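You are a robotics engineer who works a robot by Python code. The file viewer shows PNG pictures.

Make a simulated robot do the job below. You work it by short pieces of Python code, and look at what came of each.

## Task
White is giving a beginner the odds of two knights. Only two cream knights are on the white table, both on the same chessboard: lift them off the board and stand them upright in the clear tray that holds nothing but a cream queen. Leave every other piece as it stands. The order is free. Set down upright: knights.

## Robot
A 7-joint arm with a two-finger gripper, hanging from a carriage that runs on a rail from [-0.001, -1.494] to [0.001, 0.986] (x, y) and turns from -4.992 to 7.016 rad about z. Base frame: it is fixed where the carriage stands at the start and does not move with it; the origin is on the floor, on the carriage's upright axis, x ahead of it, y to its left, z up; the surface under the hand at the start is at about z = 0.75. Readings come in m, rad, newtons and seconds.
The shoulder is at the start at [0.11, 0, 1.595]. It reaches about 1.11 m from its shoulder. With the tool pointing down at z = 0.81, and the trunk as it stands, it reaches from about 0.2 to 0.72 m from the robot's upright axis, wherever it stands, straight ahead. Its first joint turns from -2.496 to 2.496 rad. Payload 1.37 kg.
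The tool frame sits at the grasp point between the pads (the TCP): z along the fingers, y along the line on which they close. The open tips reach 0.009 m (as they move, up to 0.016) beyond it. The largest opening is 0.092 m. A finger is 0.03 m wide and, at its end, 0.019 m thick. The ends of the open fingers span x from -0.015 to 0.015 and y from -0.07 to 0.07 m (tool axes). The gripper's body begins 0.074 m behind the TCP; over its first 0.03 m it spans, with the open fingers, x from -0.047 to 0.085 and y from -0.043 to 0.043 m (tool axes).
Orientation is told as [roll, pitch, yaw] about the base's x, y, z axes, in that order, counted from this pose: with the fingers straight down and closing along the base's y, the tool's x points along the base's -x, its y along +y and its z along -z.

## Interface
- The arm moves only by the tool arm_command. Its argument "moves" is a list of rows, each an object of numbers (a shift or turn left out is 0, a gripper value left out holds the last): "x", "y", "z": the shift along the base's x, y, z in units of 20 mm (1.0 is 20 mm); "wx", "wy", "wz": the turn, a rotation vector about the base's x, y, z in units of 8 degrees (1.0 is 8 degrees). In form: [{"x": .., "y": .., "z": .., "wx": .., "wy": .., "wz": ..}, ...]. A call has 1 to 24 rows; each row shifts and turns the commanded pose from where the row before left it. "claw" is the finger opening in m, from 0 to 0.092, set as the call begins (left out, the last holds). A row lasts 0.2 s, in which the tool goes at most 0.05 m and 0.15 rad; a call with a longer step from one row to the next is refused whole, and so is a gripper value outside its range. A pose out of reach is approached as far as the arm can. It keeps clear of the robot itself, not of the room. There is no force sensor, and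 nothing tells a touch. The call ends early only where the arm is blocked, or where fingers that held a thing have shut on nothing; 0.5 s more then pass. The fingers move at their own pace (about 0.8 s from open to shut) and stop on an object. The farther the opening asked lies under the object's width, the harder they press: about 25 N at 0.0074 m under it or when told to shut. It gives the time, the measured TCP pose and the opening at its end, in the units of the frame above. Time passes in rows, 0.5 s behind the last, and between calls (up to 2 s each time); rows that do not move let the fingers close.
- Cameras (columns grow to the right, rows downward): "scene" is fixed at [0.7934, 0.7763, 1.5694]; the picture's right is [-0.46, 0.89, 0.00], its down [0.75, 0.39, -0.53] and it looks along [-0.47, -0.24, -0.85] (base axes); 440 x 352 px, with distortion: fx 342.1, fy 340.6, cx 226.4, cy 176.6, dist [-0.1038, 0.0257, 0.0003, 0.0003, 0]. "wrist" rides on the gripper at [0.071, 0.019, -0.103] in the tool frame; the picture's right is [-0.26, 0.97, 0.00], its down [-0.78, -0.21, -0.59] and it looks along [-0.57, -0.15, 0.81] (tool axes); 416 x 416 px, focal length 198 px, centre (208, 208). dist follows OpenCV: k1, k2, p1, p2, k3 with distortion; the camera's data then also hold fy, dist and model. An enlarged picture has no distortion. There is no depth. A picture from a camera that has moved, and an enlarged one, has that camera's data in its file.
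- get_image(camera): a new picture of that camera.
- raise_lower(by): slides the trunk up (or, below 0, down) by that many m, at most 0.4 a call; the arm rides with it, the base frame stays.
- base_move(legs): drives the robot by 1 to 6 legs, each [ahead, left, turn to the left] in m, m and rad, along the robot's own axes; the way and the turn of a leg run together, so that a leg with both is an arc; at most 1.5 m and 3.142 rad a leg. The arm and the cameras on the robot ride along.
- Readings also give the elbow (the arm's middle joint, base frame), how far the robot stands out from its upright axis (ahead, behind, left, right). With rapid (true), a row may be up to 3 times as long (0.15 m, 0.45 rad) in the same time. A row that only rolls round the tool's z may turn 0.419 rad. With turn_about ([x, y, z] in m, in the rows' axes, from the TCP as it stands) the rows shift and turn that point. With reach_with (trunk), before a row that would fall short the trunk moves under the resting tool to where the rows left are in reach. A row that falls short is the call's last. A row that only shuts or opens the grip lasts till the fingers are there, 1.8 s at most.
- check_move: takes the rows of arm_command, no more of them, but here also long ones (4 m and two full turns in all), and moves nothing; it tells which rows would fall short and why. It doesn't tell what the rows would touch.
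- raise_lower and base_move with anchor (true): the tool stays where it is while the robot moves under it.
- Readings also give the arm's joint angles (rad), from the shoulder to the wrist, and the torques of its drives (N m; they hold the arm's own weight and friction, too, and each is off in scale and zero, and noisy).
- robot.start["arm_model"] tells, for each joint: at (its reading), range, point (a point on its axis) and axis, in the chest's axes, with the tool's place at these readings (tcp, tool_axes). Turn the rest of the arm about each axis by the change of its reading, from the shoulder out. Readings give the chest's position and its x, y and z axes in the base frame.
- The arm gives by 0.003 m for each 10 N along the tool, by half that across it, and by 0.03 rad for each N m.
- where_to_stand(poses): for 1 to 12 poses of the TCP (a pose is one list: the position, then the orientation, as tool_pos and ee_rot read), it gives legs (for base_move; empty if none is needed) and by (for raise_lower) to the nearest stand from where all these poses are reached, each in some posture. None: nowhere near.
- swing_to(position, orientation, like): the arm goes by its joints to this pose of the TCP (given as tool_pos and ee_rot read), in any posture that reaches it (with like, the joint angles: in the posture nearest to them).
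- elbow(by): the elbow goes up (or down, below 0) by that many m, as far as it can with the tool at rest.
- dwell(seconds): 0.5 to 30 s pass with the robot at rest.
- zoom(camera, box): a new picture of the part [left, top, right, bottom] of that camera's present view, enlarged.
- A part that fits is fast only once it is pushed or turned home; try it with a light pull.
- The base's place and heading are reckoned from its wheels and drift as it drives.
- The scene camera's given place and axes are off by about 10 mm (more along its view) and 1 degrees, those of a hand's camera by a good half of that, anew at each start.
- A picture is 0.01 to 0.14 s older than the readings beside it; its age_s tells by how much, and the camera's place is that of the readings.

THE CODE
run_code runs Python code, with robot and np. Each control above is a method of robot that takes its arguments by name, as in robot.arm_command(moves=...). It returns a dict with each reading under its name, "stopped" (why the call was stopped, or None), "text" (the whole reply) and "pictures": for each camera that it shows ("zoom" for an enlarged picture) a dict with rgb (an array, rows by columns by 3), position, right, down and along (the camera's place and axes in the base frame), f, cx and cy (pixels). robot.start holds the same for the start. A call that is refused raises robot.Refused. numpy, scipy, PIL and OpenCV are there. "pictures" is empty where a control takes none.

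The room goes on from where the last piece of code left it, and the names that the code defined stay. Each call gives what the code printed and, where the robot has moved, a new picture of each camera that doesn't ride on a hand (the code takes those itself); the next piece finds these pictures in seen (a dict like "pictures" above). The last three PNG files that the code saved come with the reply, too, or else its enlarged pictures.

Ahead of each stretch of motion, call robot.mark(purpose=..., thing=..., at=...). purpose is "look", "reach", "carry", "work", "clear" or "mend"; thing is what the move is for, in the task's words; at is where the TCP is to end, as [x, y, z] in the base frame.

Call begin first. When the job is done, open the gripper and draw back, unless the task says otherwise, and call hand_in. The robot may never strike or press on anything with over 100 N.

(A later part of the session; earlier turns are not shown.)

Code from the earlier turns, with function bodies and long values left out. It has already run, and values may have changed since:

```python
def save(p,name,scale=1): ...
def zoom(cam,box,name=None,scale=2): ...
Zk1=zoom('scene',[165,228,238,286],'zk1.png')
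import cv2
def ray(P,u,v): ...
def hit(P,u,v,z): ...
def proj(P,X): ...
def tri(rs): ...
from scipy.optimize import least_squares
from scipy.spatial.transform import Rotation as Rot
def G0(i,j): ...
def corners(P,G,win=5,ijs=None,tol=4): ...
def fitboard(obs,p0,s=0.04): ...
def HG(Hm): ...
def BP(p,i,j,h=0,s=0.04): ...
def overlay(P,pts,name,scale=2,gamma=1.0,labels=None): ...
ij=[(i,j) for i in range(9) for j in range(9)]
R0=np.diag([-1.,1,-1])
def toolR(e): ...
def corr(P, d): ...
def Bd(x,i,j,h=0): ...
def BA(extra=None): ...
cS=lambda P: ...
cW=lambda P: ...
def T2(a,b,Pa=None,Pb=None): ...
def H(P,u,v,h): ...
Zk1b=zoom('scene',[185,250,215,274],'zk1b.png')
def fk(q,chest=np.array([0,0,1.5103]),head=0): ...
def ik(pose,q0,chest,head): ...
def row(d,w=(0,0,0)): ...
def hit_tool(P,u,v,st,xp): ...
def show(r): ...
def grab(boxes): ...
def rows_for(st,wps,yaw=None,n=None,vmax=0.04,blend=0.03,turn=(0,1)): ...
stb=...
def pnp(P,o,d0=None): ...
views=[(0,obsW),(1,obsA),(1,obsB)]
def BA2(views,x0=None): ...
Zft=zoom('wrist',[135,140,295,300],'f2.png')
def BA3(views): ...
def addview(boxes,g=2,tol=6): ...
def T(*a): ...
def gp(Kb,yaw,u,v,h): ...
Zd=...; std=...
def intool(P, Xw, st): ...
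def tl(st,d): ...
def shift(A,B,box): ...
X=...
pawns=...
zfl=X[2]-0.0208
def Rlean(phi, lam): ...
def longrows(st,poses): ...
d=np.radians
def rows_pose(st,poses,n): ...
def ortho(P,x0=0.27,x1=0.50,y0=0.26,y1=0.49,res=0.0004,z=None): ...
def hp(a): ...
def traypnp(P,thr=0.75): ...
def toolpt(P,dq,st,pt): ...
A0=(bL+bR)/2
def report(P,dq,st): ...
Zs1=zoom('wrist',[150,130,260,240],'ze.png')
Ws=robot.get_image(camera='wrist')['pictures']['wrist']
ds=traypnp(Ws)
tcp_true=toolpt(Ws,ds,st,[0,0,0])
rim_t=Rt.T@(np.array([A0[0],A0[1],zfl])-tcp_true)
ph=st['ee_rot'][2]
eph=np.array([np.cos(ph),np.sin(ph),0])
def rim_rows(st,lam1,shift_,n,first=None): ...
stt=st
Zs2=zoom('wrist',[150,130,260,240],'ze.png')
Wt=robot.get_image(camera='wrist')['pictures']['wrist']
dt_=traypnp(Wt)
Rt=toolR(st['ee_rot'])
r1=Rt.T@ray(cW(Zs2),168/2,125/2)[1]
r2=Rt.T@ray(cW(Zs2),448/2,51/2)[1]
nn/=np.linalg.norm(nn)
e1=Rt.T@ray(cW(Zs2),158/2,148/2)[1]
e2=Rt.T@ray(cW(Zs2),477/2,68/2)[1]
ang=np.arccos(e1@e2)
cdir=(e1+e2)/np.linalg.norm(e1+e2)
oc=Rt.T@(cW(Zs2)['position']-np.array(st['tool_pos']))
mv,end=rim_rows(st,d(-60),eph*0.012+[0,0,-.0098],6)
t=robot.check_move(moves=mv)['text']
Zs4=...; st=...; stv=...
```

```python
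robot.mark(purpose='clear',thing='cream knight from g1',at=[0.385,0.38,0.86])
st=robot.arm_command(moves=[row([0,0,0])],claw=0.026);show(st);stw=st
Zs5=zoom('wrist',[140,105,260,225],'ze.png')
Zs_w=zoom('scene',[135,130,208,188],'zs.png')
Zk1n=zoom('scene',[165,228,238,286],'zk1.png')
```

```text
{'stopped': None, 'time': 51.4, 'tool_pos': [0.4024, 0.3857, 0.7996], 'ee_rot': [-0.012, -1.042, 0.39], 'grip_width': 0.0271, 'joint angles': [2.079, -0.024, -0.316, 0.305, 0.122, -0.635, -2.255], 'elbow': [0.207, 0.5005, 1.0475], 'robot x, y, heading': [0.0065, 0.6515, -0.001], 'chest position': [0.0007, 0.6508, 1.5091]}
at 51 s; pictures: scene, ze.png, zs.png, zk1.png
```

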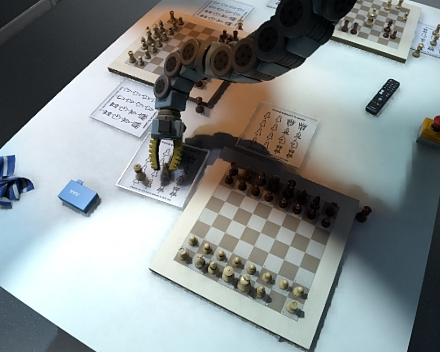

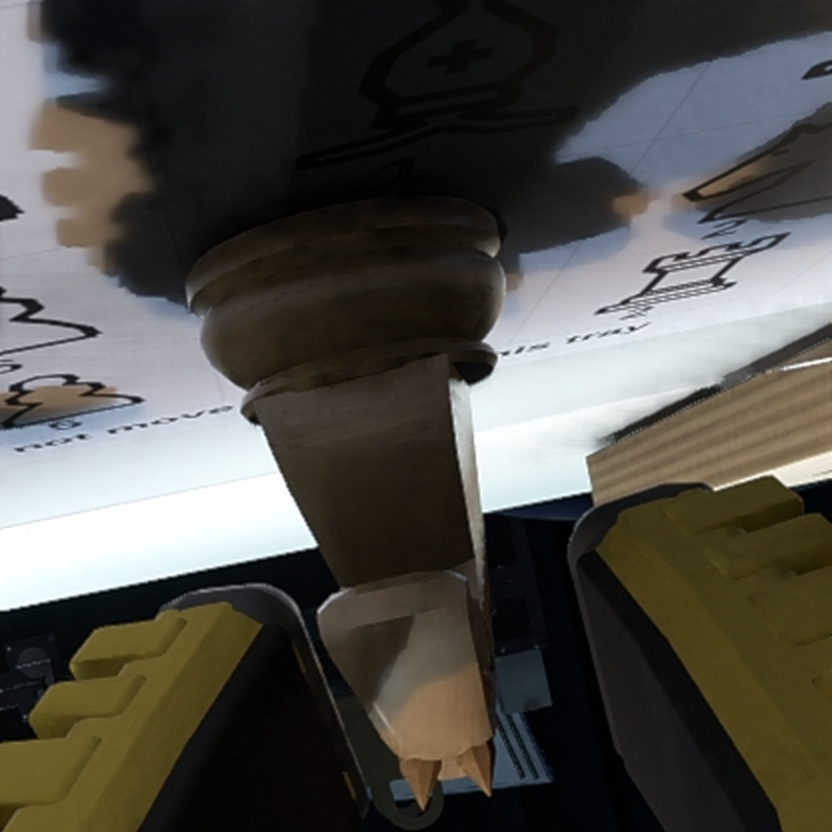

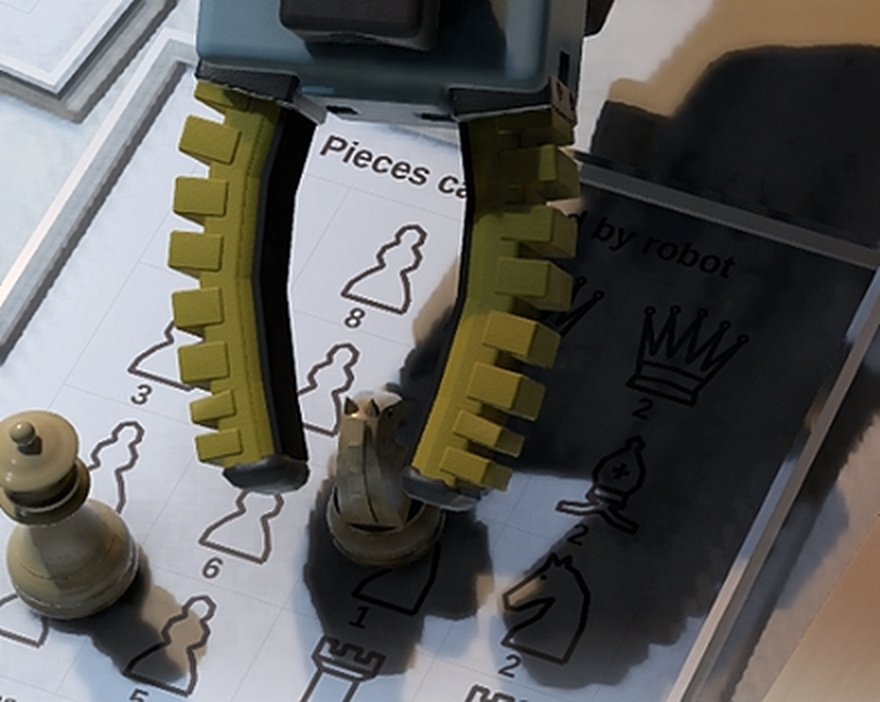

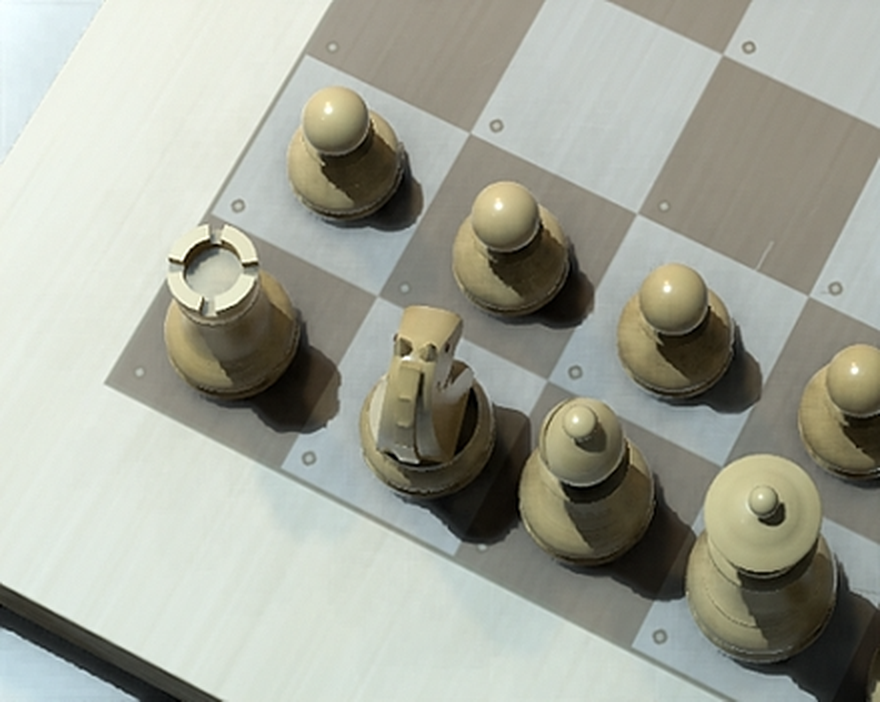

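```python
from scipy.spatial import cKDTree
prof=dict(b=[(0,13.5),(3,13.5),(7,12.5),(12,8),(20,5.5),(27,4.5),(29,8.3),(31,8.3),(33,6.3),(36,7.6),(38,7.7),(42,6.5),(46,3),(49.6,3.3),(52,2),(52.8,0)],
          r=[(0,13.5),(3,13.5),(7,12.5),(12,9),(25,7),(30,9.2),(40.5,9.2),(40.6,0)],
          p=[(0,11.7),(3,11.7),(7,10.5),(13,5),(19,6),(21,4),(23,5.6),(26.5,6.6),(30,5.6),(32,3.6),(33.1,0)],
          q=[(0,14.5),(8,13),(20,7),(36,6),(38,10),(52,10),(56,3),(61,3),(61.1,0)])
def dense(P,step=0.4):
    P=np.array(P,float);return np.vstack([np.linspace(a,b,max(2,int(np.linalg.norm(b-a)/step))) for a,b in zip(P[:-1],P[1:])])
trees={k:cKDTree(dense(v)) for k,v in prof.items()}
K1c=H(Zk1b,449,405,.005)[:2]
nb={'bishop':('b',H(Zk1,579,422,.0496)[:2]-K1c),'rook':('r',H(Zk1,212,270,.0404)[:2]-K1c),'pb':('p',pawns['b'][:2]-K1c),'pa':('p',pawns['a'][:2]-K1c),'pc':('p',pawns['c'][:2]-K1c)}
print(K1c,nb)
outl=dense([(23,-32),(10,8),(13,14),(20,15),(23.5,11),(28.5,7.5),(30.3,3.4),(32.8,-3),(35.3,-7.5),(37.4,-14.8),(41,-28),(43,-45)],1.0)
def fpts(o):
    xs=np.linspace(-15,15,21);P=np.array([(x,s*(y+(o-20)/2*np.clip((z+70)/78,0,1)),z) for x in xs for y,z in outl for s in(-1,1)]);return P
def clear(th,yaw,ue,he,v,o,F=None,off=np.zeros(3)):
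    R=Rlean(d(yaw),-d(th));c,s=np.cos(d(18)),np.sin(d(18))
    tcp=np.array([c*ue-s*v,s*ue+c*v,he])-R@[12,0,8];W_=(fpts(o) if F is None else F)@R.T+tcp+off;out={}
    for n,(k,cxy) in nb.items():
        rr=np.linalg.norm(W_[:,:2]-cxy,axis=1);m=rr<30
        if not m.any(): out[n]=20;continue
        dd=trees[k].query(np.c_[W_[m,2],rr[m]])[0];pr=np.array(prof[k]);dd[rr[m]<np.interp(W_[m,2],pr[:,0],pr[:,1],right=0)]*=-1;out[n]=round(float(dd.min()),1)
    return out,tcp
F20=fpts(20)
for th in(35,45,55):
    for yaw in(18,21):
        for ue,he in((-10,30),(-12,30),(-13,32)):
            print(th,yaw,ue,he,*clear(th,yaw,ue,he,-0.5,20,F20))
```

```text
[-19.2502  63.8611] {'bishop': ('b', array([-3.3444, 34.5556])), 'rook': ('r', array([  0.1899, -46.248 ])), 'pb': ('p', array([-39.7744,  -3.1368])), 'pa': ('p', array([-41.7261, -44.4436])), 'pc': ('p', array([-40.2867,  35.3057]))}
35 18 -10 30 {'bishop': -0.5, 'rook': 1.0, 'pb': 16.4, 'pa': 28.9, 'pc': 12.7} [-4.3714 -1.9461 43.4361]
35 18 -12 30 {'bishop': 0.3, 'rook': 1.6, 'pb': 14.7, 'pa': 27.2, 'pc': 12.0} [-6.2735 -2.5641 43.4361]
35 18 -13 32 {'bishop': 1.5, 'rook': 2.5, 'pb': 15.0, 'pa': 27.4, 'pc': 12.9} [-7.2245 -2.8731 45.4361]
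35 21 -10 30 {'bishop': -0.5, 'rook': 0.3, 'pb': 15.7, 'pa': 30.2, 'pc': 12.5} [-4.463  -1.6874 43.4361]
35 21 -12 30 {'bishop': 0.3, 'rook': 0.7, 'pb': 14.1, 'pa': 28.8, 'pc': 11.9} [-6.3651 -2.3054 43.4361]
35 21 -13 32 {'bishop': 1.0, 'rook': 1.9, 'pb': 14.3, 'pa': 29.3, 'pc': 12.7} [-7.3161 -2.6145 45.4361]
45 18 -10 30 {'bishop': 1.7, 'rook': 1.2, 'pb': 14.1, 'pa': 25.1, 'pc': 10.8} [-6.6661 -2.6917 44.1421]
45 18 -12 30 {'bishop': 2.4, 'rook': 1.8, 'pb': 12.6, 'pa': 23.7, 'pc': 10.4} [-8.5682 -3.3097 44.1421]
45 18 -13 32 {'bishop': 3.3, 'rook': 2.7, 'pb': 13.1, 'pa': 24.2, 'pc': 11.6} [-9.5192 -3.6187 46.1421]
45 21 -10 30 {'bishop': 1.5, 'rook': 0.2, 'pb': 13.4, 'pa': 25.4, 'pc': 10.9} [-6.7155 -2.5521 44.1421]
45 21 -12 30 {'bishop': 2.2, 'rook': 0.9, 'pb': 11.9, 'pa': 24.2, 'pc': 10.6} [-8.6176 -3.1701 44.1421]
45 21 -13 32 {'bishop': 3.2, 'rook': 2.0, 'pb': 12.5, 'pa': 25.0, 'pc': 11.7} [-9.5687 -3.4791 46.1421]
55 18 -10 30 {'bishop': 3.8, 'rook': 1.4, 'pb': 11.3, 'pa': 19.3, 'pc': 8.8} [-9.0425 -3.4638 44.4184]
55 18 -12 30 {'bishop': 4.9, 'rook': 2.2, 'pb': 10.1, 'pa': 18.4, 'pc': 8.6} [-10.9446  -4.0818  44.4184]
55 18 -13 32 {'bishop': 6.4, 'rook': 2.9, 'pb': 10.8, 'pa': 19.6, 'pc': 9.9} [-11.8957  -4.3909  46.4184]
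55 21 -10 30 {'bishop': 4.1, 'rook': 0.2, 'pb': 10.5, 'pa': 19.5, 'pc': 9.1} [-9.0483 -3.4475 44.4184]
55 21 -12 30 {'bishop': 5.3, 'rook': 1.2, 'pb': 9.3, 'pa': 18.5, 'pc': 9.1} [-10.9504  -4.0656  44.4184]
55 21 -13 32 {'bishop': 6.9, 'rook': 2.1, 'pb': 10.1, 'pa': 19.7, 'pc': 10.4} [-11.9014  -4.3746  46.4184]
at 51 s; pictures: none, as the robot has not moved
```

```python
F19=fpts(19)
for th,yaw,v in((55,18,0.5),(55,17,0.5),(53,17.5,0.3)):
    print(th,yaw,v,*clear(th,yaw,-11,30.5,v,19,F19))
    for nm,dr_ in(('up',[0,0,1.]),('slant',[-.48,-.15,.86])):
        cs=[clear(th,yaw,-11,30.5,v,19,F19,np.array(dr_)*s)[0] for s in range(0,30,3)];print('   ',nm,{k:min(c[k] for c in cs) for k in cs[0]})
TH,YW=55,17.5
_,tc=clear(TH,YW,-11,30.5,0.5,19,F19);K1w=X[:3]+np.r_[K1c,0]/1000
G1=K1w+tc/1000;R1=Rlean(d(YW),-d(TH));print(G1)
p=np.array(st['tool_pos'])
mv=rows_for(st,[p+[-.003,-.001,.042]],n=3)
H1=G1+[-.008,-.0025,.030]
t=robot.check_move(moves=longrows(st,[(p+[0,0,.042],toolR(st['ee_rot'])),(H1+[0,0,.015],R1),(G1,R1),(G1+[0,0,.055],R1),([.39,.437,.87],R1),([.39,.437,.798],R1),([.37,.43,.89],R1)]))['text'];print(t)
if t.startswith('every'):
    robot.mark(purpose='clear',thing='cream knight from g1',at=list(map(float,p+[-.003,-.001,.042])))
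    st=robot.arm_command(moves=mv)
    p=np.array(st['tool_pos']);Rn=toolR(st['ee_rot'])
    robot.mark(purpose='reach',thing='cream knight on b1',at=list(map(float,G1)))
    mv=rows_for(st,[p+[.03,.04,.022],H1+[-.015,-.012,.016],H1],yaw=[0,-d(TH),d(YW)],n=12,blend=0.03,turn=(0,.8))
    st=robot.arm_command(moves=mv,claw=0.018);show(st);stx=st
    Wx=robot.get_image(camera='wrist')['pictures']['wrist']
    overlay(cW(Wx),[Bd(X,*a) for a in ij if a[1]<4],'o.png')
    Zx=zoom('wrist',[125,80,285,240],'ze.png')
    Zs_x=zoom('scene',[165,222,238,280],'zs.png')
```

```text
55 18 0.5 {'bishop': 4.1, 'rook': 3.1, 'pb': 11.2, 'pa': 19.7, 'pc': 8.6} [-10.3026  -2.8218  44.9184]
    up {'bishop': 4.1, 'rook': 3.1, 'pb': 11.2, 'pa': 19.7, 'pc': 8.6}
    slant {'bishop': 4.1, 'rook': 3.1, 'pb': 11.2, 'pa': 19.7, 'pc': 8.6}
55 17 0.5 {'bishop': 4.1, 'rook': 3.5, 'pb': 11.5, 'pa': 19.4, 'pc': 8.5} [-10.3008  -2.8273  44.9184]
    up {'bishop': 4.1, 'rook': 3.5, 'pb': 11.5, 'pa': 19.4, 'pc': 8.5}
    slant {'bishop': 4.1, 'rook': 3.5, 'pb': 11.5, 'pa': 19.4, 'pc': 8.5}
53 17.5 0.3 {'bishop': 3.7, 'rook': 3.1, 'pb': 11.8, 'pa': 20.7, 'pc': 9.1} [-9.7602 -2.8635 44.8981]
    up {'bishop': 3.7, 'rook': 3.1, 'pb': 11.8, 'pa': 20.7, 'pc': 9.1}
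    slant {'bishop': 3.7, 'rook': 3.1, 'pb': 11.8, 'pa': 20.7, 'pc': 9.1}
[0.5839 0.6033 0.8188]
every row is in reach
{'stopped': None, 'time': 55.1, 'tool_pos': [0.5759, 0.6016, 0.8491], 'ee_rot': [0.009, -0.964, 0.304], 'grip_width': 0.0195, 'joint angles': [1.218, -0.148, -0.49, 0.422, 0.038, -0.471, -1.916], 'elbow': [0.2938, 0.7205, 1.1002], 'robot x, y, heading': [0.0065, 0.6515, -0.001], 'chest position': [0.0007, 0.6523, 1.5096]}
at 55 s; pictures: scene, o.png, ze.png, zs.png
```

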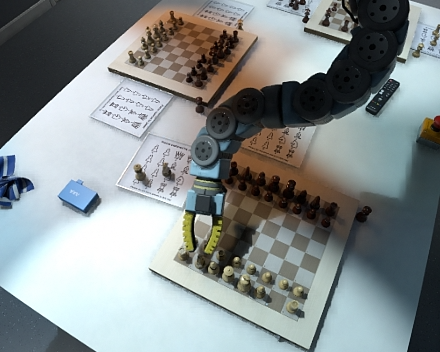

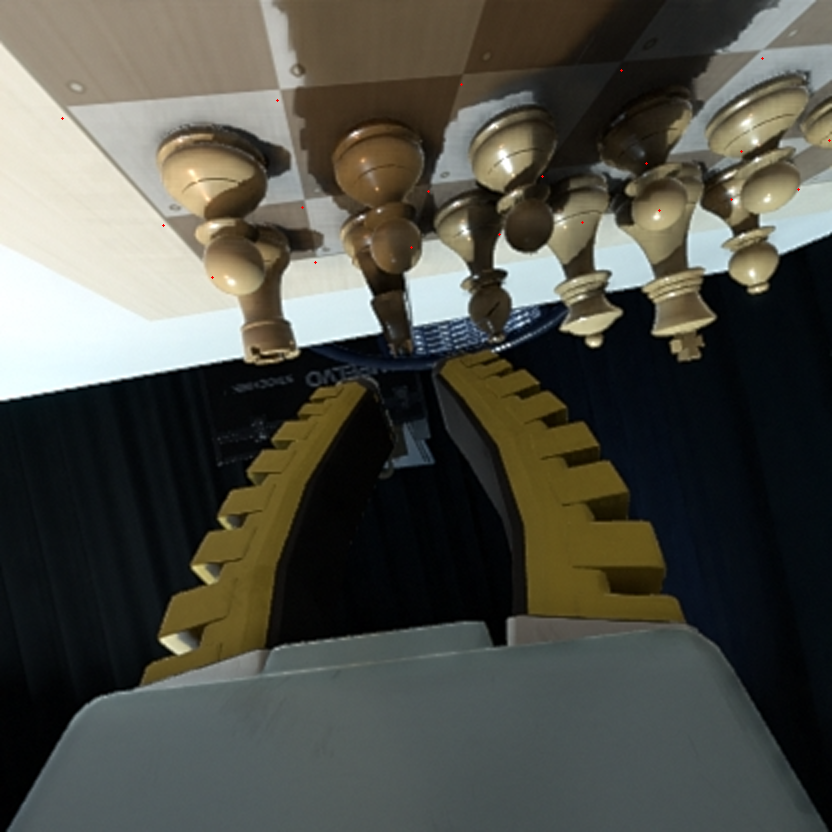

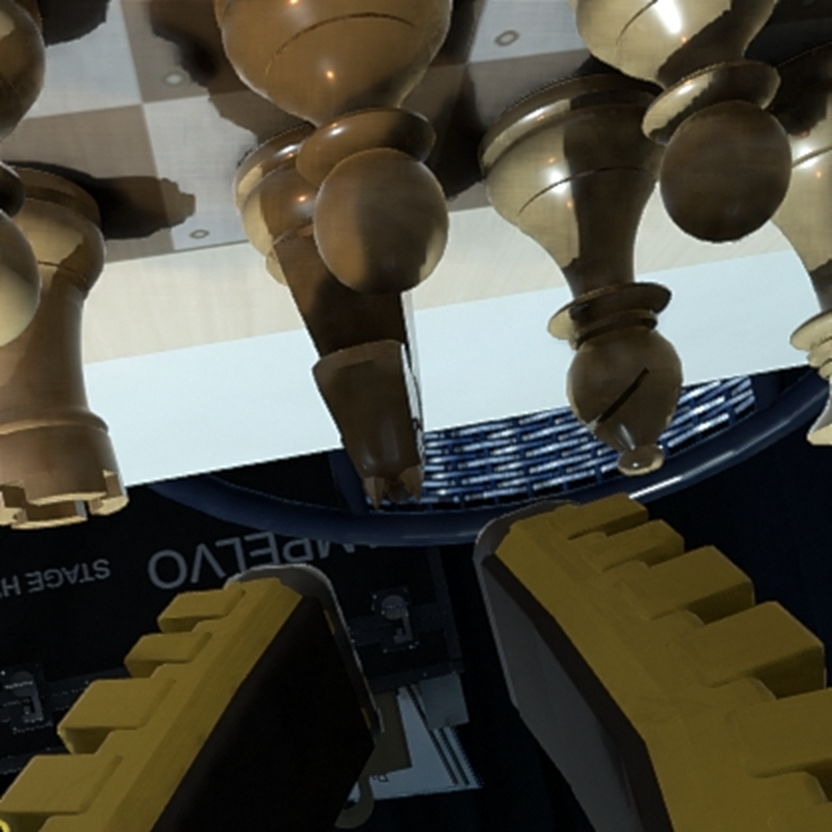

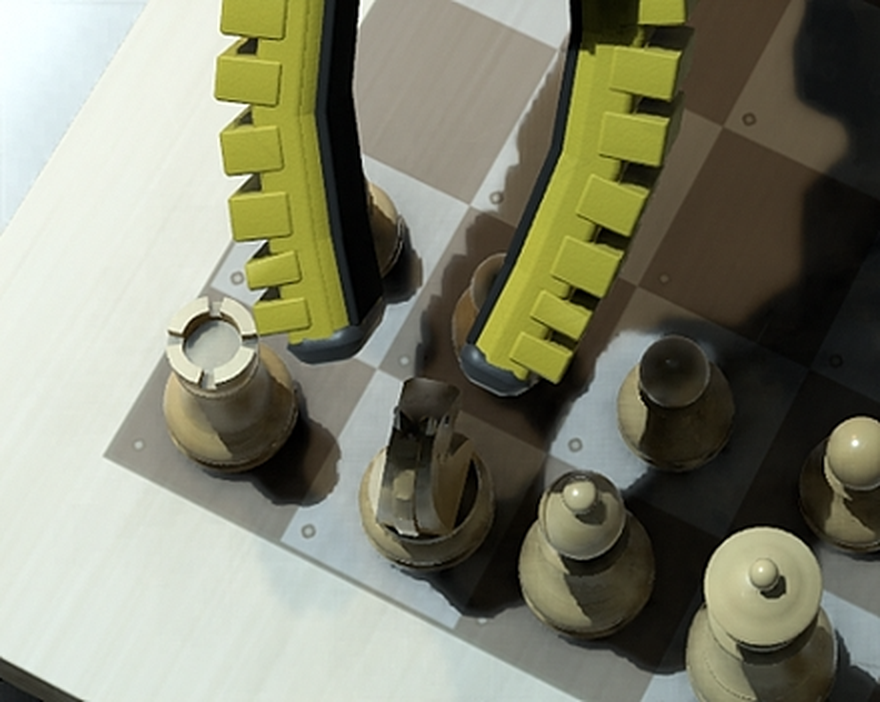

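```python
def sub(P,uv,win=3):
    g=cv2.cvtColor(np.asarray(P['rgb']).astype(np.uint8),cv2.COLOR_RGB2GRAY).astype(np.float32)
    p=np.array(uv,float)/2-.5;q=cv2.cornerSubPix(cv2.GaussianBlur(g,(0,0),.7),np.array([[p]],np.float32),(win,win),(-1,-1),(3,50,.001))[0,0]
    return q.astype(float) if np.linalg.norm(q-p)<1.5 else p
o1={(0,2):np.array([70,107])/2-.5,(1,2):sub(Wx,(281,90)),(2,2):sub(Wx,(462,74)),(4,2):sub(Wx,(761,50))}
o2={(1,1):sub(Zx,(142,103),5),(2,1):sub(Zx,(467,63),5)}
views.append((2,[(Wx,o1),(Zx,o2)]));kx=len(views)-1
Xprev=X.copy();X,camV=BA3(views)
wx=camV(kx,Zx);sx=cS(Zs_x)
for k,q in o1.items(): print(k,proj(camV(kx,Wx),Bd(X,*k))-q-.5)
for k,q in o2.items(): print(k,proj(wx,Bd(X,*k))-q-.5)
s1=cS(Zk1);s1b=cS(Zk1b)
for n,a in dict(bishop=((s1,579,422),(wx,641,459)),pawnb=((s1,505,215),(wx,381,220)),earL=((s1b,383,190),(wx,377,508)),earR=((s1b,453,203),(wx,419,501)),noseL=((s1b,395,110),(wx,315,372)),noseR=((s1b,527,130),(wx,403,350))).items():
    p,e=T(*a);print(n,p,e,intool((wx,Zx),X[:3]+p/1000,st))
# predicted rib corners in the scene picture
dx=X[11:17]+X[17+3+6*kx:23+3+6*kx]
pts=[toolpt(Zx,dx,st,[sx_*15,sy*28.3,z_]) for sx_ in(-1,1) for sy in(-1,1) for z_ in(X[-13]*1000,)]+[toolpt(Zx,dx,st,[sx_*12,sy*9.8,X[-13]*1000+1]) for sx_ in(-1,1) for sy in(-1,1)]
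overlay(sx,pts,'zs.png',labels=['']*8);overlay(wx,pts,'ze.png',labels=['']*8,gamma=.7)
```

```text
board [0.6136 0.5425 0.7738 0.0082 0.0401] [0.0005 0.0005 0.0011 0.0015 0.0001]
scene [ 0.     -0.0041 -0.0115  0.0093  0.0075  0.0078]
wrist [ 0.0006 -0.0036 -0.0011  0.0047  0.0054 -0.0069] [0.0003 0.0007 0.0008 0.0011 0.0012 0.0012]
groups [ 0.0005 -0.0001  0.    ]
[[ 0.     -0.0004  0.0002  0.0009 -0.0002 -0.0008]
 [ 0.0002  0.0004 -0.0003 -0.0012  0.0008 -0.0006]
 [-0.0002 -0.0015 -0.0001  0.0019 -0.0001  0.0005]
 [ 0.0002 -0.0008  0.0006  0.0006  0.0003  0.0005]
 [-0.      0.001  -0.0007 -0.      0.0017 -0.0007]
 [-0.0007  0.      0.0006 -0.001  -0.0002 -0.0001]
 [ 0.0008  0.0004  0.0004  0.     -0.0011  0.0012]
 [-0.0001  0.0025 -0.0006 -0.0016 -0.0006  0.0002]]
ribs [[ 15.4276  28.4318   6.5969]
 [ 14.16    30.2741   2.9794]
 [ 14.7851  35.296   -8.0611]
 [ 14.1941  37.3561 -15.212 ]
 [ 14.6205  70.2058  -3.5682]] [0.7853 0.3628 1.6617]
[[ 0.1  0.3  0.1 -0.2  0.2  0.2 -0.3  0.1]
 [-0.3 -1.2 -0.   0.8  0.1 -0.4  0.6 -0.5]
 [ 0.1  0.2  0.2 -0.3  0.2 -0.1 -0.6 -0.1]
 [-0.1 -0.5  0.1  0.2  0.4 -0.5 -0.1 -0.3]
 [ 0.1  0.8 -0.3 -0.7 -0.1 -0.   0.3 -0.1]]
(0, 2) [-0.637   0.0831]
(1, 2) [ 0.2506 -0.0755]
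(2, 2) [0.0062 0.1215]
(4, 2) [-0.0801 -0.2838]
(1, 1) [ 0.3797 -0.4165]
(2, 1) [-0.1591  0.7393]
bishop [-22.7  98.5  49.8] [0.07 0.07] [ 7.8 33.5 38.4]
pawnb [-59.9  60.7  26.4] [0.09 0.09] [53.7  8.7 13. ]
earL [-21.1  59.8  49.2] [0.21 0.21] [14.  -3.9 30.2]
earR [-22.6  65.5  49.6] [0.12 0.12] [13.6  2.  30.2]
noseL [-32.   53.7  32.3] [0.14 0.14] [34.9 -6.4 29.7]
noseR [-35.5  64.6  32.5] [0.46 0.46] [34.8  5.  29.6]
at 55 s; pictures: zs.png, ze.png
```

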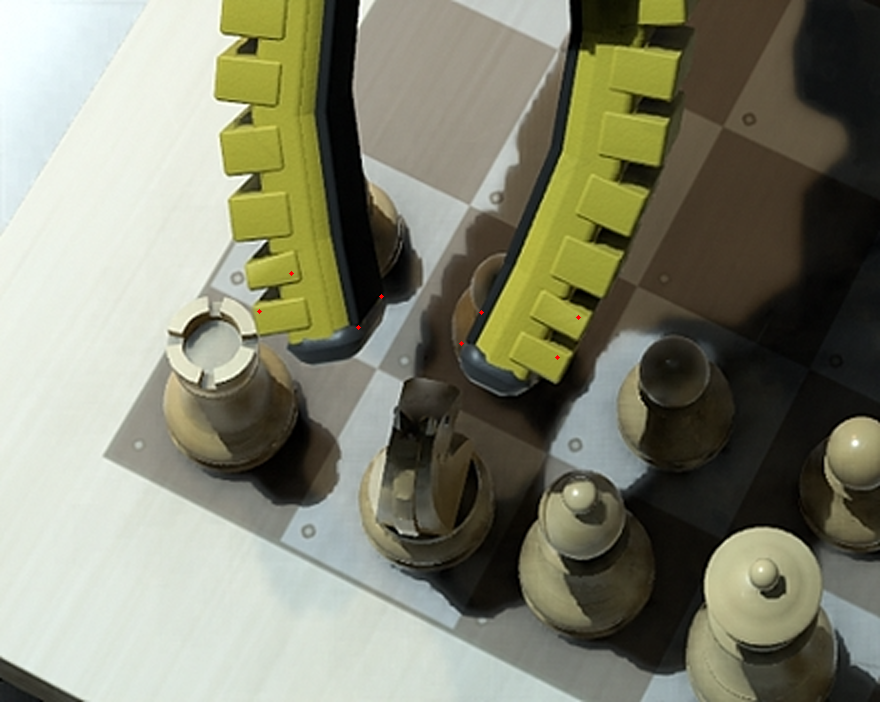

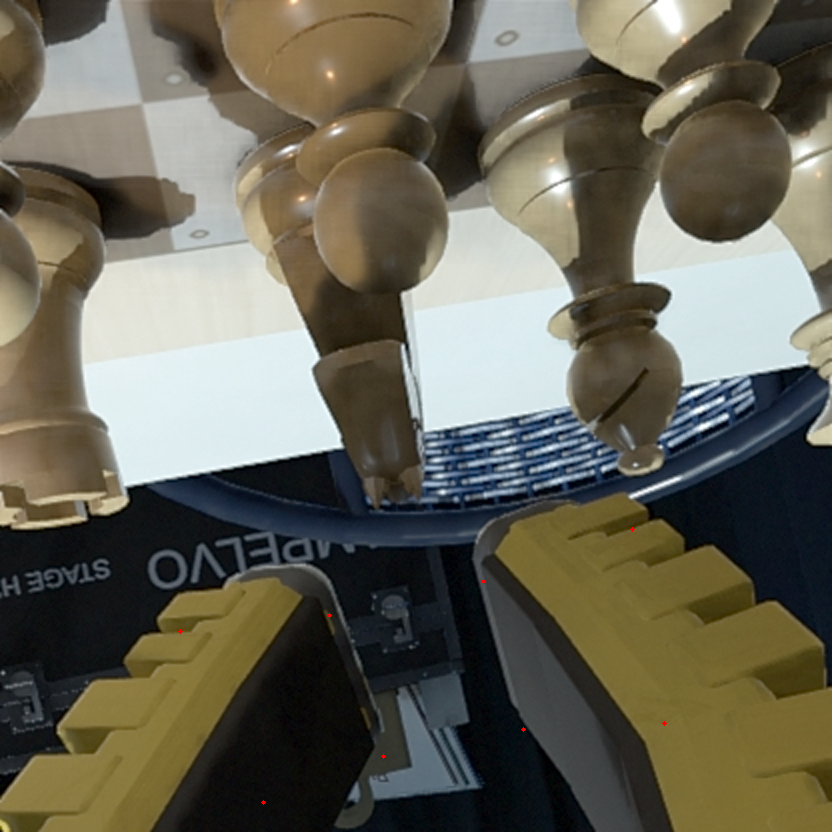

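```python
for P,s in((Zft,stb),(Zd,std),(Zs2,stt),(Zs4,stv),(Zx,stx),(Wx,stx)):
    R=toolR(s['ee_rot']);print(R.T@(P['position']-np.array(s['tool_pos'])),R.T@P['along'],R.T@P['right'],P['f'],P['cx'],P['cy'])
print(X[-15:],hit_tool(cW(Zx),625,493,stx,.015),hit_tool(cW(Zft),574,181,stb,.015))
print(proj(cW(Zx),tl(stx,[15,28.3,6.6]))*2,proj(wx,toolpt(Zx,dx,stx,[15,28.3,6.6]))*2)
```

```text
[ 0.0699  0.0187 -0.1032] [-0.5695 -0.1553  0.8073] [-0.2618  0.9651  0.001 ] 514.4 189.8 176.8
[ 0.0713  0.0189 -0.1021] [-0.5672 -0.1557  0.8087] [-0.2649  0.9644 -0.0001] 514.4 215.8 280.8
[ 0.0713  0.0186 -0.1032] [-0.5683 -0.1529  0.8085] [-0.2615  0.9652 -0.0014] 748.3 219.3 295.0
[ 0.0715  0.0189 -0.1032] [-0.5688 -0.1535  0.808 ] [-0.2614  0.9653 -0.0005] 685.9 235.7 357.1
[ 0.073   0.0186 -0.1012] [-0.5679 -0.1543  0.8085] [-0.2614  0.9652  0.0005] 514.4 215.8 332.8
[ 0.073   0.0186 -0.1012] [-0.5679 -0.1543  0.8085] [-0.2614  0.9652  0.0005] 197.9 208.0 208.0
[ 0.0154  0.0284  0.0066  0.0142  0.0303  0.003   0.0148  0.0353 -0.0081
  0.0142  0.0374 -0.0152  0.0146  0.0702 -0.0036] [15.     28.8343 15.8938] [15.     28.4455  7.2763]
[632.4427 529.7542] [632.3173 529.7071]
at 55 s; pictures: none, as the robot has not moved
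```

```python
Qb=cW(Zft);Rb=toolR(stb['ee_rot']);Mp=Rb.T@(Qb['position']-np.array(stb['tool_pos']));MR=Rb.T@np.stack([Qb['right'],Qb['down'],Qb['along']],1)
def truepose(Pc):
    R=np.stack([Pc['right'],Pc['down'],Pc['along']],1)@MR.T;return Pc['position']-R@Mp,R
# free PnP from grid corners and piece features
feat=[(Wx,Bd(X,*k),q+.5) for k,q in o1.items()]+[(Zx,Bd(X,*k),q+.5) for k,q in o2.items()]
feat+=[(Zx,X[:3]+np.array(p)/1000,np.array(uv)/2) for p,uv in(((-22.7,98.4,49.6),(641,459)),((-59.8,60.9,26.7),(381,220)),((-21.2,59.9,49.3),(377,508)),((-22.8,65.3,49.5),(419,501)))]
f=least_squares(lambda dd:np.r_[np.concatenate([(proj(corr(P,X[11:17]+dd),Xw)-q)/0.6 for P,Xw,q in feat]),dd/([.003]*3+[.002]*3)],np.zeros(6),loss='soft_l1',x_scale=.01)
pt,Rtr=truepose(corr(Zx,X[11:17]+f.x));print(f.x,pt,st['tool_pos'],Rot.from_matrix(Rtr@R0.T).as_euler('xyz',degrees=True))
pts=[pt+Rtr@np.array(q)/1000 for q in([-15,-28.3,6.9],[-15,28.3,6.9])]
print('scene check',proj(sx,pts)*2,'seen (256,333) (559,383)')
K1w=X[:3]+np.r_[K1c,0]/1000
cl,tc=clear(TH,YW,-10.5,30.3,0.5,19.5);G1=K1w+tc/1000;dl=G1-pt;print(cl,G1,dl)
if np.abs(proj(sx,pts)*2-np.array([[256,333],[559,383]])).max()<9:
    p=np.array(st['tool_pos'])
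    mv=rows_for(st,[p+dl],n=5)
    st=robot.arm_command(moves=mv);show(st);sty=st;print(p+dl)
    Zy=zoom('wrist',[140,105,260,225],'ze.png')
    Zs_y=zoom('scene',[165,222,238,280],'zs.png')
    print('rook',shift(Zs_x,Zs_y,[160,295,215,400]),'bishop',shift(Zs_x,Zs_y,[555,475,630,560]))
```

```text
[-0.      0.0027 -0.0004  0.0004 -0.0012 -0.0001] [0.5754 0.6008 0.8477] [0.5759, 0.6016, 0.8491] [  0.5369 -55.0851  17.3968]
scene check [[261.2666 321.1902]
 [558.105  367.4502]] seen (256,333) (559,383)
{'bishop': 3.6, 'rook': 2.9, 'pb': 11.6, 'pa': 19.7, 'pc': 8.4} [0.5846 0.6037 0.8185] [ 0.0091  0.0029 -0.0291]
at 55 s; pictures: none, as the robot has not moved
```

```python
e1=np.array([np.cos(d(YW)),np.sin(d(YW)),0]);v1=np.cross([0,0,1],e1)
dl2=dl-0.0025*e1
p=np.array(st['tool_pos'])
st=robot.arm_command(moves=rows_for(st,[p+dl2],n=5));show(st);sty=st;print(p+dl2)
Zy=zoom('wrist',[140,105,260,225],'ze.png')
Zs_y=zoom('scene',[165,222,238,280],'zs.png')
print('rook',shift(Zs_x,Zs_y,[160,295,205,400]),'bishop',shift(Zs_x,Zs_y,[560,480,630,560]))
```

```text
{'stopped': None, 'time': 56.5, 'tool_pos': [0.5817, 0.6034, 0.8203], 'ee_rot': [0.009, -0.964, 0.304], 'grip_width': 0.0195, 'joint angles': [1.29, -0.136, -0.438, 0.38, 0.119, -0.442, -1.93], 'elbow': [0.2903, 0.7104, 1.0797], 'robot x, y, heading': [0.0065, 0.6515, -0.001], 'chest position': [0.0007, 0.6523, 1.5096]}
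[0.5826 0.6037 0.82  ]
rook (0.999, array([ 0.0105, -0.0218], dtype=float32)) bishop (0.829, array([-0.139 ,  0.0941], dtype=float32))
at 57 s; pictures: scene, ze.png, zs.png
```

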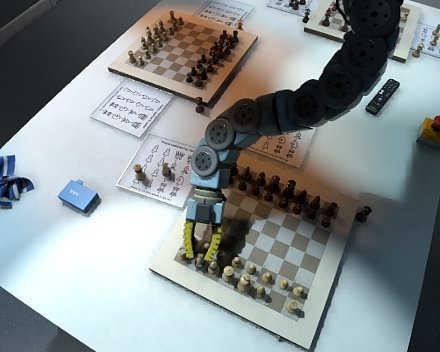

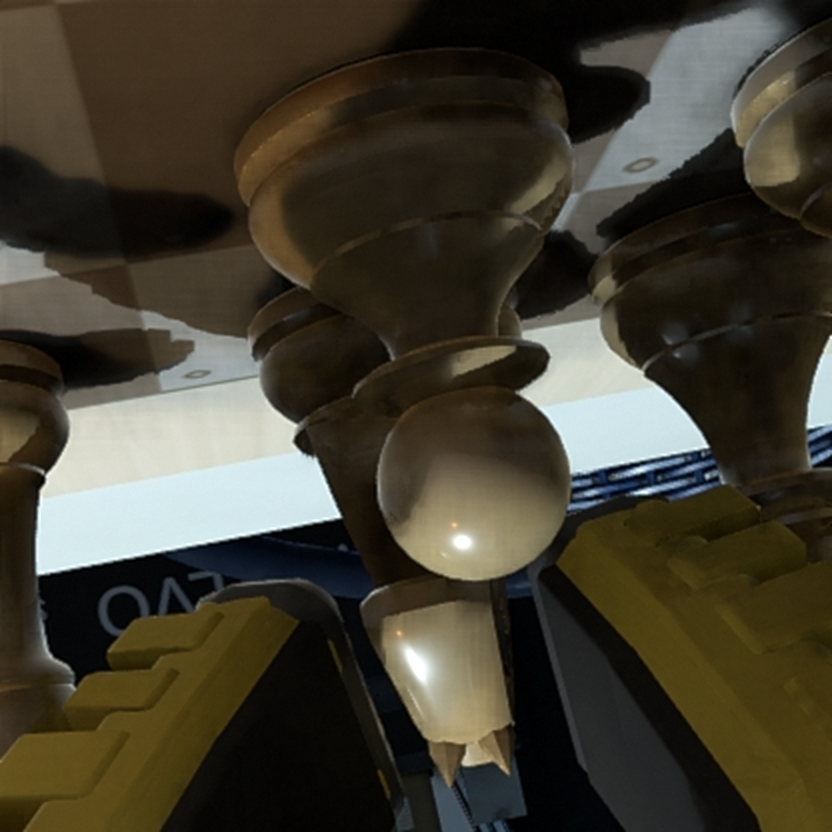

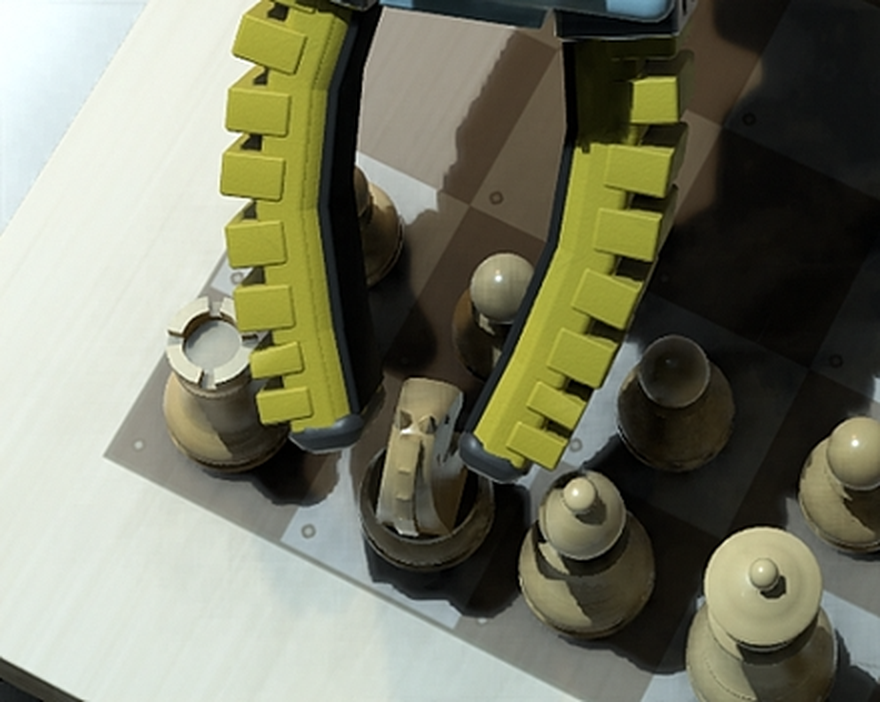

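```python
sy_=cS(Zs_y);e18=np.array([np.cos(d(18)),np.sin(d(18)),0]);v18=np.cross([0,0,1],e18)
def kn(Pw): q=(Pw-K1w)*1000;return np.round([q@e18,q@v18,q[2]],1)
print('pad low end',kn(hit(sy_,383/2,386/2,X[2]+.030)),'pad up end',kn(hit(sy_,360/2,420/2,X[2]+.051)),'R up end',kn(hit(sy_,459/2,443/2,X[2]+.051)))
print('nose',kn(hit(sy_,405/2,379/2,X[2]+.0325)),kn(hit(sy_,460/2,386/2,X[2]+.0325)))
print('rib',kn(hit(sy_,261/2,424/2,X[2]+.053)),kn(hit(sy_,555/2,469/2,X[2]+.053)))
feat=[(Zy,X[:3]+np.array(p)/1000,np.array(uv)/2) for p,uv in(((-59.8,60.9,26.7),(473,483)),((-21.2,59.9,49.3),(449,786)),((-22.8,65.3,49.5),(509,774)))]+[(Zy,Bd(X,1,1),np.array([127,262])/2),(Zy,Bd(X,1,0),np.array([151,394])/2)]
f=least_squares(lambda dd:np.r_[np.concatenate([(proj(corr(P,X[11:17]+dd),Xw)-q)/0.8 for P,Xw,q in feat]),dd/([.003]*3+[.002]*3)],np.zeros(6),loss='soft_l1',x_scale=.01)
pt,Rtr=truepose(corr(Zy,X[11:17]+f.x));print(f.x,pt,[kn(pt+Rtr@np.array(q)/1000) for q in([10.7,0,10.3],[-13.3,0,10.3])])
for ue in(-11,-9,-8): print(ue,clear(TH,YW,ue,30.5,0.3,20.5)[0])
```

```text
pad low end [-14.2 -10.2  30. ] pad up end [  0.1 -10.2  51. ] R up end [ 1.6  9.6 51. ]
nose [-15.5  -5.8  32.5] [-15.8   5.3  32.5]
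rib [  4.6 -28.5  53. ] [ 4.3 28.9 53. ]
[ 0.0007 -0.0001  0.0013  0.0013  0.0007  0.0003] [0.583  0.6031 0.8181] [array([-9.5,  0.5, 29.7]), array([ 4.2,  0.3, 49.4])]
-11 {'bishop': 3.7, 'rook': 2.6, 'pb': 11.5, 'pa': 19.5, 'pc': 8.3}
-9 {'bishop': 2.6, 'rook': 1.8, 'pb': 12.8, 'pa': 20.4, 'pc': 8.7}
-8 {'bishop': 2.2, 'rook': 1.4, 'pb': 13.4, 'pa': 20.9, 'pc': 9.0}
at 57 s; pictures: none, as the robot has not moved
```

```python
st=robot.arm_command(moves=[row(e18*0.0027+v18*0.0002)]);show(st)
Zs_y=zoom('scene',[165,222,238,280]);print('rook',shift(Zs_x,Zs_y,[160,295,205,400]))
st=robot.arm_command(moves=[row([0,0,0])],claw=0.003);show(st);stz=st
Zz=zoom('wrist',[140,105,260,225],'ze.png')
Zs_z=zoom('scene',[165,222,238,280],'zs.png')
Zt2=zoom('scene',[110,125,215,209],'zt.png')
```

```text
{'stopped': None, 'time': 57.1, 'tool_pos': [0.583, 0.6028, 0.8178], 'ee_rot': [0.008, -0.962, 0.303], 'grip_width': 0.0195, 'joint angles': [1.312, -0.14, -0.445, 0.377, 0.098, -0.44, -1.95], 'elbow': [0.2945, 0.7108, 1.0843], 'robot x, y, heading': [0.0065, 0.6515, -0.001], 'chest position': [0.0008, 0.6506, 1.5107]}
rook (0.999, array([ 0.0113, -0.0204], dtype=float32))
{'stopped': None, 'time': 58.0, 'tool_pos': [0.5836, 0.604, 0.819], 'ee_rot': [0.008, -0.962, 0.303], 'grip_width': 0.006, 'joint angles': [1.311, -0.14, -0.447, 0.377, 0.096, -0.44, -1.95], 'elbow': [0.2945, 0.7108, 1.0843], 'robot x, y, heading': [0.0065, 0.6515, -0.001], 'chest position': [0.0009, 0.6505, 1.5107]}
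at 58 s; pictures: scene, ze.png, zs.png, zt.png
```

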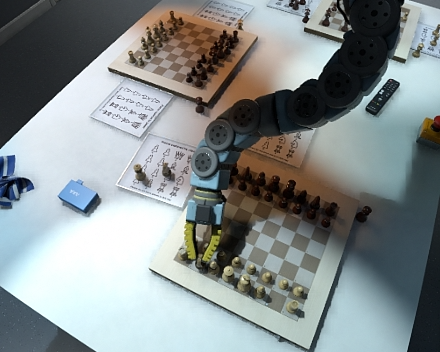

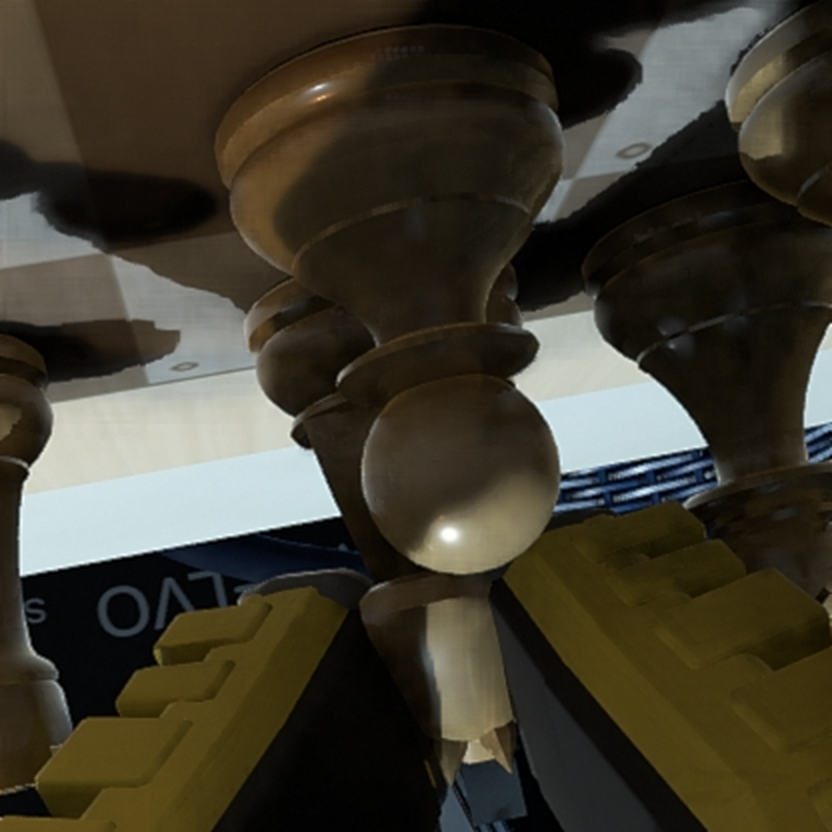

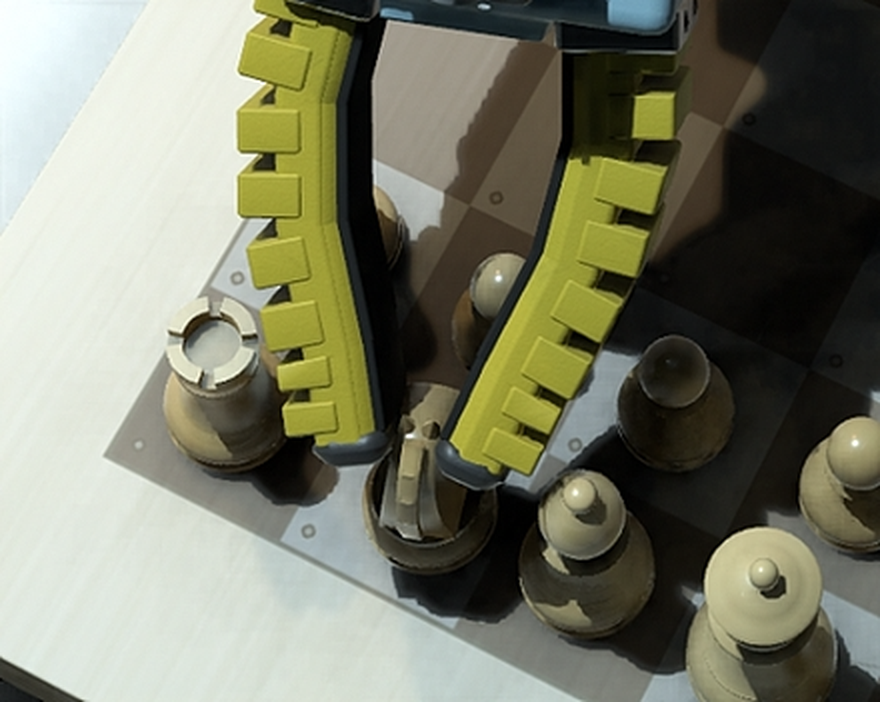

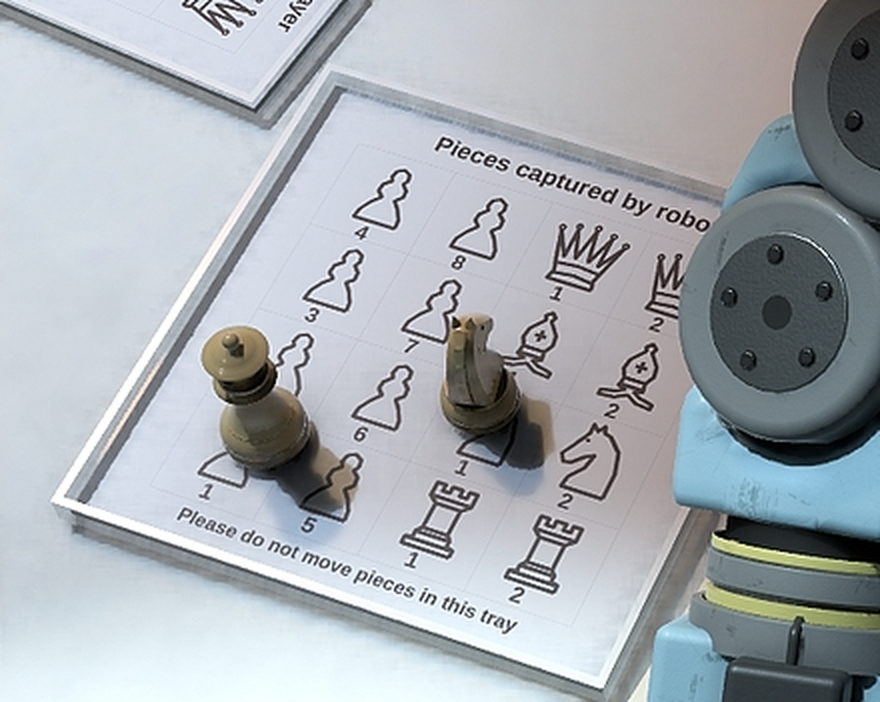

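```python
sT2=cS(Zt2);KA=hit(sT2,481/2,402/2,zfl+.004);sym2=hit(sT2,592/2,463/2,zfl);print(KA,sym2)
PB=np.array([0.402,0.439,zfl]);print('to first knight u,v',(KA-PB)@e18,(KA-PB)@v18,'wall',hit(sT2,600/2,685/2,zfl+.008),hit(sT2,690/2,505/2,zfl+.008))
pg=np.array(st['tool_pos']);TB=pg+(PB-K1w);print(TB)
robot.mark(purpose='carry',thing='cream knight from b1',at=list(map(float,TB)))
st=robot.arm_command(moves=[row([0,0,.002]),row([0,0,.002]),row([0,0,.001])]);show(st)
Zz2=zoom('wrist',[140,105,260,225],'ze.png')
Zs_z2=zoom('scene',[165,222,238,280],'zs.png')
print('head',shift(Zz,Zz2,[380,610,510,790]),'base',shift(Zz,Zz2,[255,370,330,460]))
```

```text
[0.399  0.3849 0.757 ] [0.4009 0.4308 0.753 ]
to first knight u,v -0.019581779511398285 -0.050497458990183 wall [0.4767 0.4807 0.761 ] [0.4039 0.4725 0.761 ]
[0.3912 0.4366 0.7982]
{'stopped': None, 'time': 59.0, 'tool_pos': [0.5844, 0.6022, 0.8246], 'ee_rot': [0.009, -0.962, 0.303], 'grip_width': 0.0051, 'joint angles': [1.297, -0.14, -0.454, 0.382, 0.084, -0.443, -1.941], 'elbow': [0.2941, 0.7132, 1.0865], 'robot x, y, heading': [0.0065, 0.6515, -0.001], 'chest position': [0.0008, 0.6506, 1.5107]}
head (0.986, array([ 0.6532, -0.5354], dtype=float32)) base (0.994, array([ 0.4675, -0.4916], dtype=float32))
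at 59 s; pictures: scene, ze.png, zs.png
```

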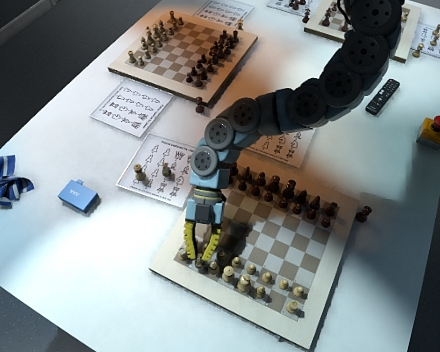

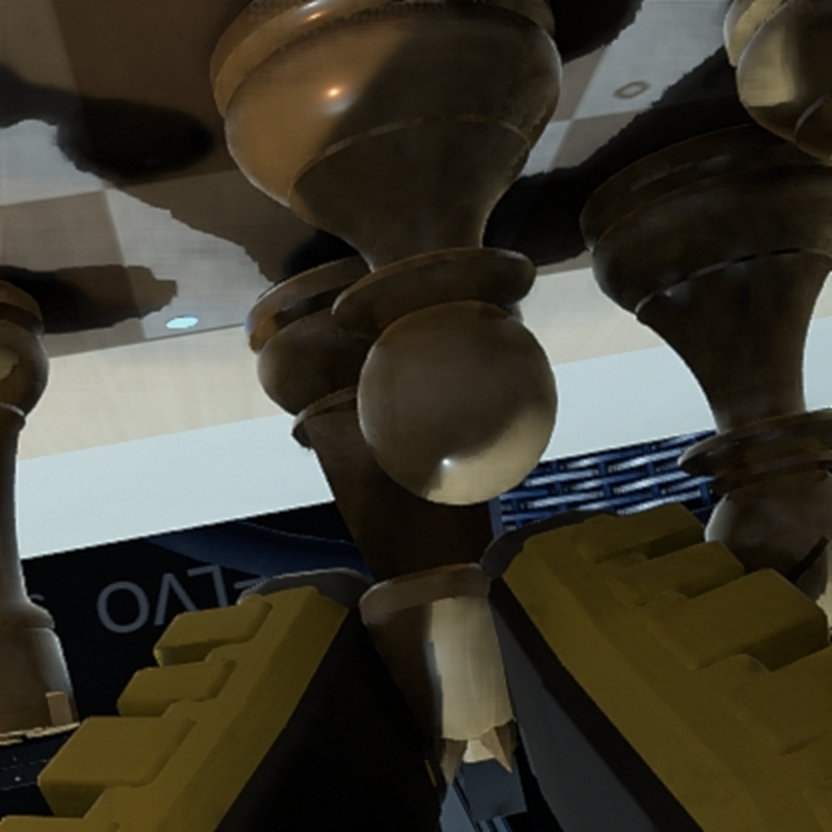

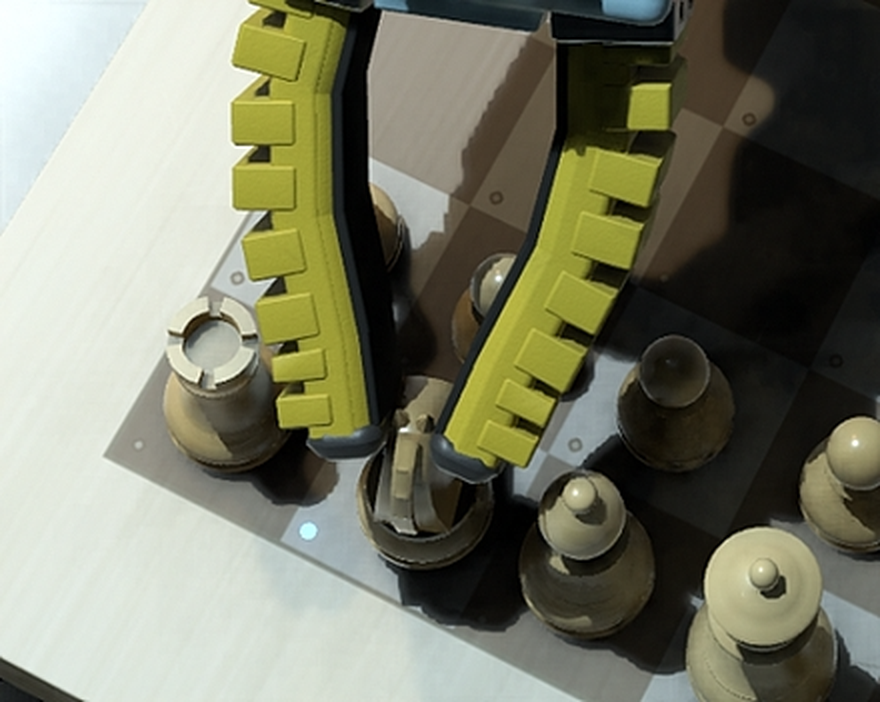

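```python
p=np.array(st['tool_pos']);TB=np.array([0.3915,0.4372,0.7985])
mv=rows_for(st,[p+[0,0,.052],[TB[0],TB[1],0.858],TB+[0,0,.007]],n=17,blend=0.02)
t=robot.check_move(moves=mv+[row([0,0,-.008])])['text'];print(t)
if t.startswith('every'):
    st=robot.arm_command(moves=mv);show(st)
    Zz3=zoom('wrist',[140,105,260,225],'ze.png');Wz=robot.get_image(camera='wrist')['pictures']['wrist'];save(Wz,'w.png',2)
    Zs_z3=zoom('scene',[145,135,218,193],'zs.png')
    print('head',shift(Zz2,Zz3,[380,610,510,790]))
    dz=traypnp(Wz,0.65);pt,Rtr=truepose(corr(Wz,dz));print('TCP over print',pt[2]-zfl,pt)
    feat=[(Zz,X[:3]+np.array((-59.8,60.9,26.7))/1000,np.array((460,475))/2),(Zz,Bd(X,1,1),np.array([107,252])/2),(Zz,Bd(X,1,0),np.array([135,388])/2)]
    f=least_squares(lambda dd:np.r_[np.concatenate([(proj(corr(P,X[11:17]+dd),Xw)-q)/0.8 for P,Xw,q in feat]),dd/([.003]*3+[.002]*3)],np.zeros(6),loss='soft_l1',x_scale=.01)
    print('TCP over board at grasp',truepose(corr(Zz,X[11:17]+f.x))[0][2]-X[2])
```

```text
every row is in reach
{'stopped': None, 'time': 62.8, 'tool_pos': [0.3913, 0.4381, 0.8058], 'ee_rot': [0.008, -0.963, 0.304], 'grip_width': 0.0051, 'joint angles': [1.635, -0.066, -0.119, 0.407, 0.658, -0.6, -1.918], 'elbow': [0.1591, 0.5867, 1.0192], 'robot x, y, heading': [0.0065, 0.6515, -0.001], 'chest position': [0.0008, 0.6506, 1.5104]}
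head (0.653, array([ 0.8622, -0.4321], dtype=float32))
tray pnp 63 0.2420646357322638 [-0.0012  0.001  -0.0085 -0.0001  0.0036 -0.0008]
TCP over print 0.0514654450819475 [0.3835 0.4364 0.8045]
TCP over board at grasp 0.044754104581902765
at 63 s; pictures: scene, ze.png, w.png, zs.png
```

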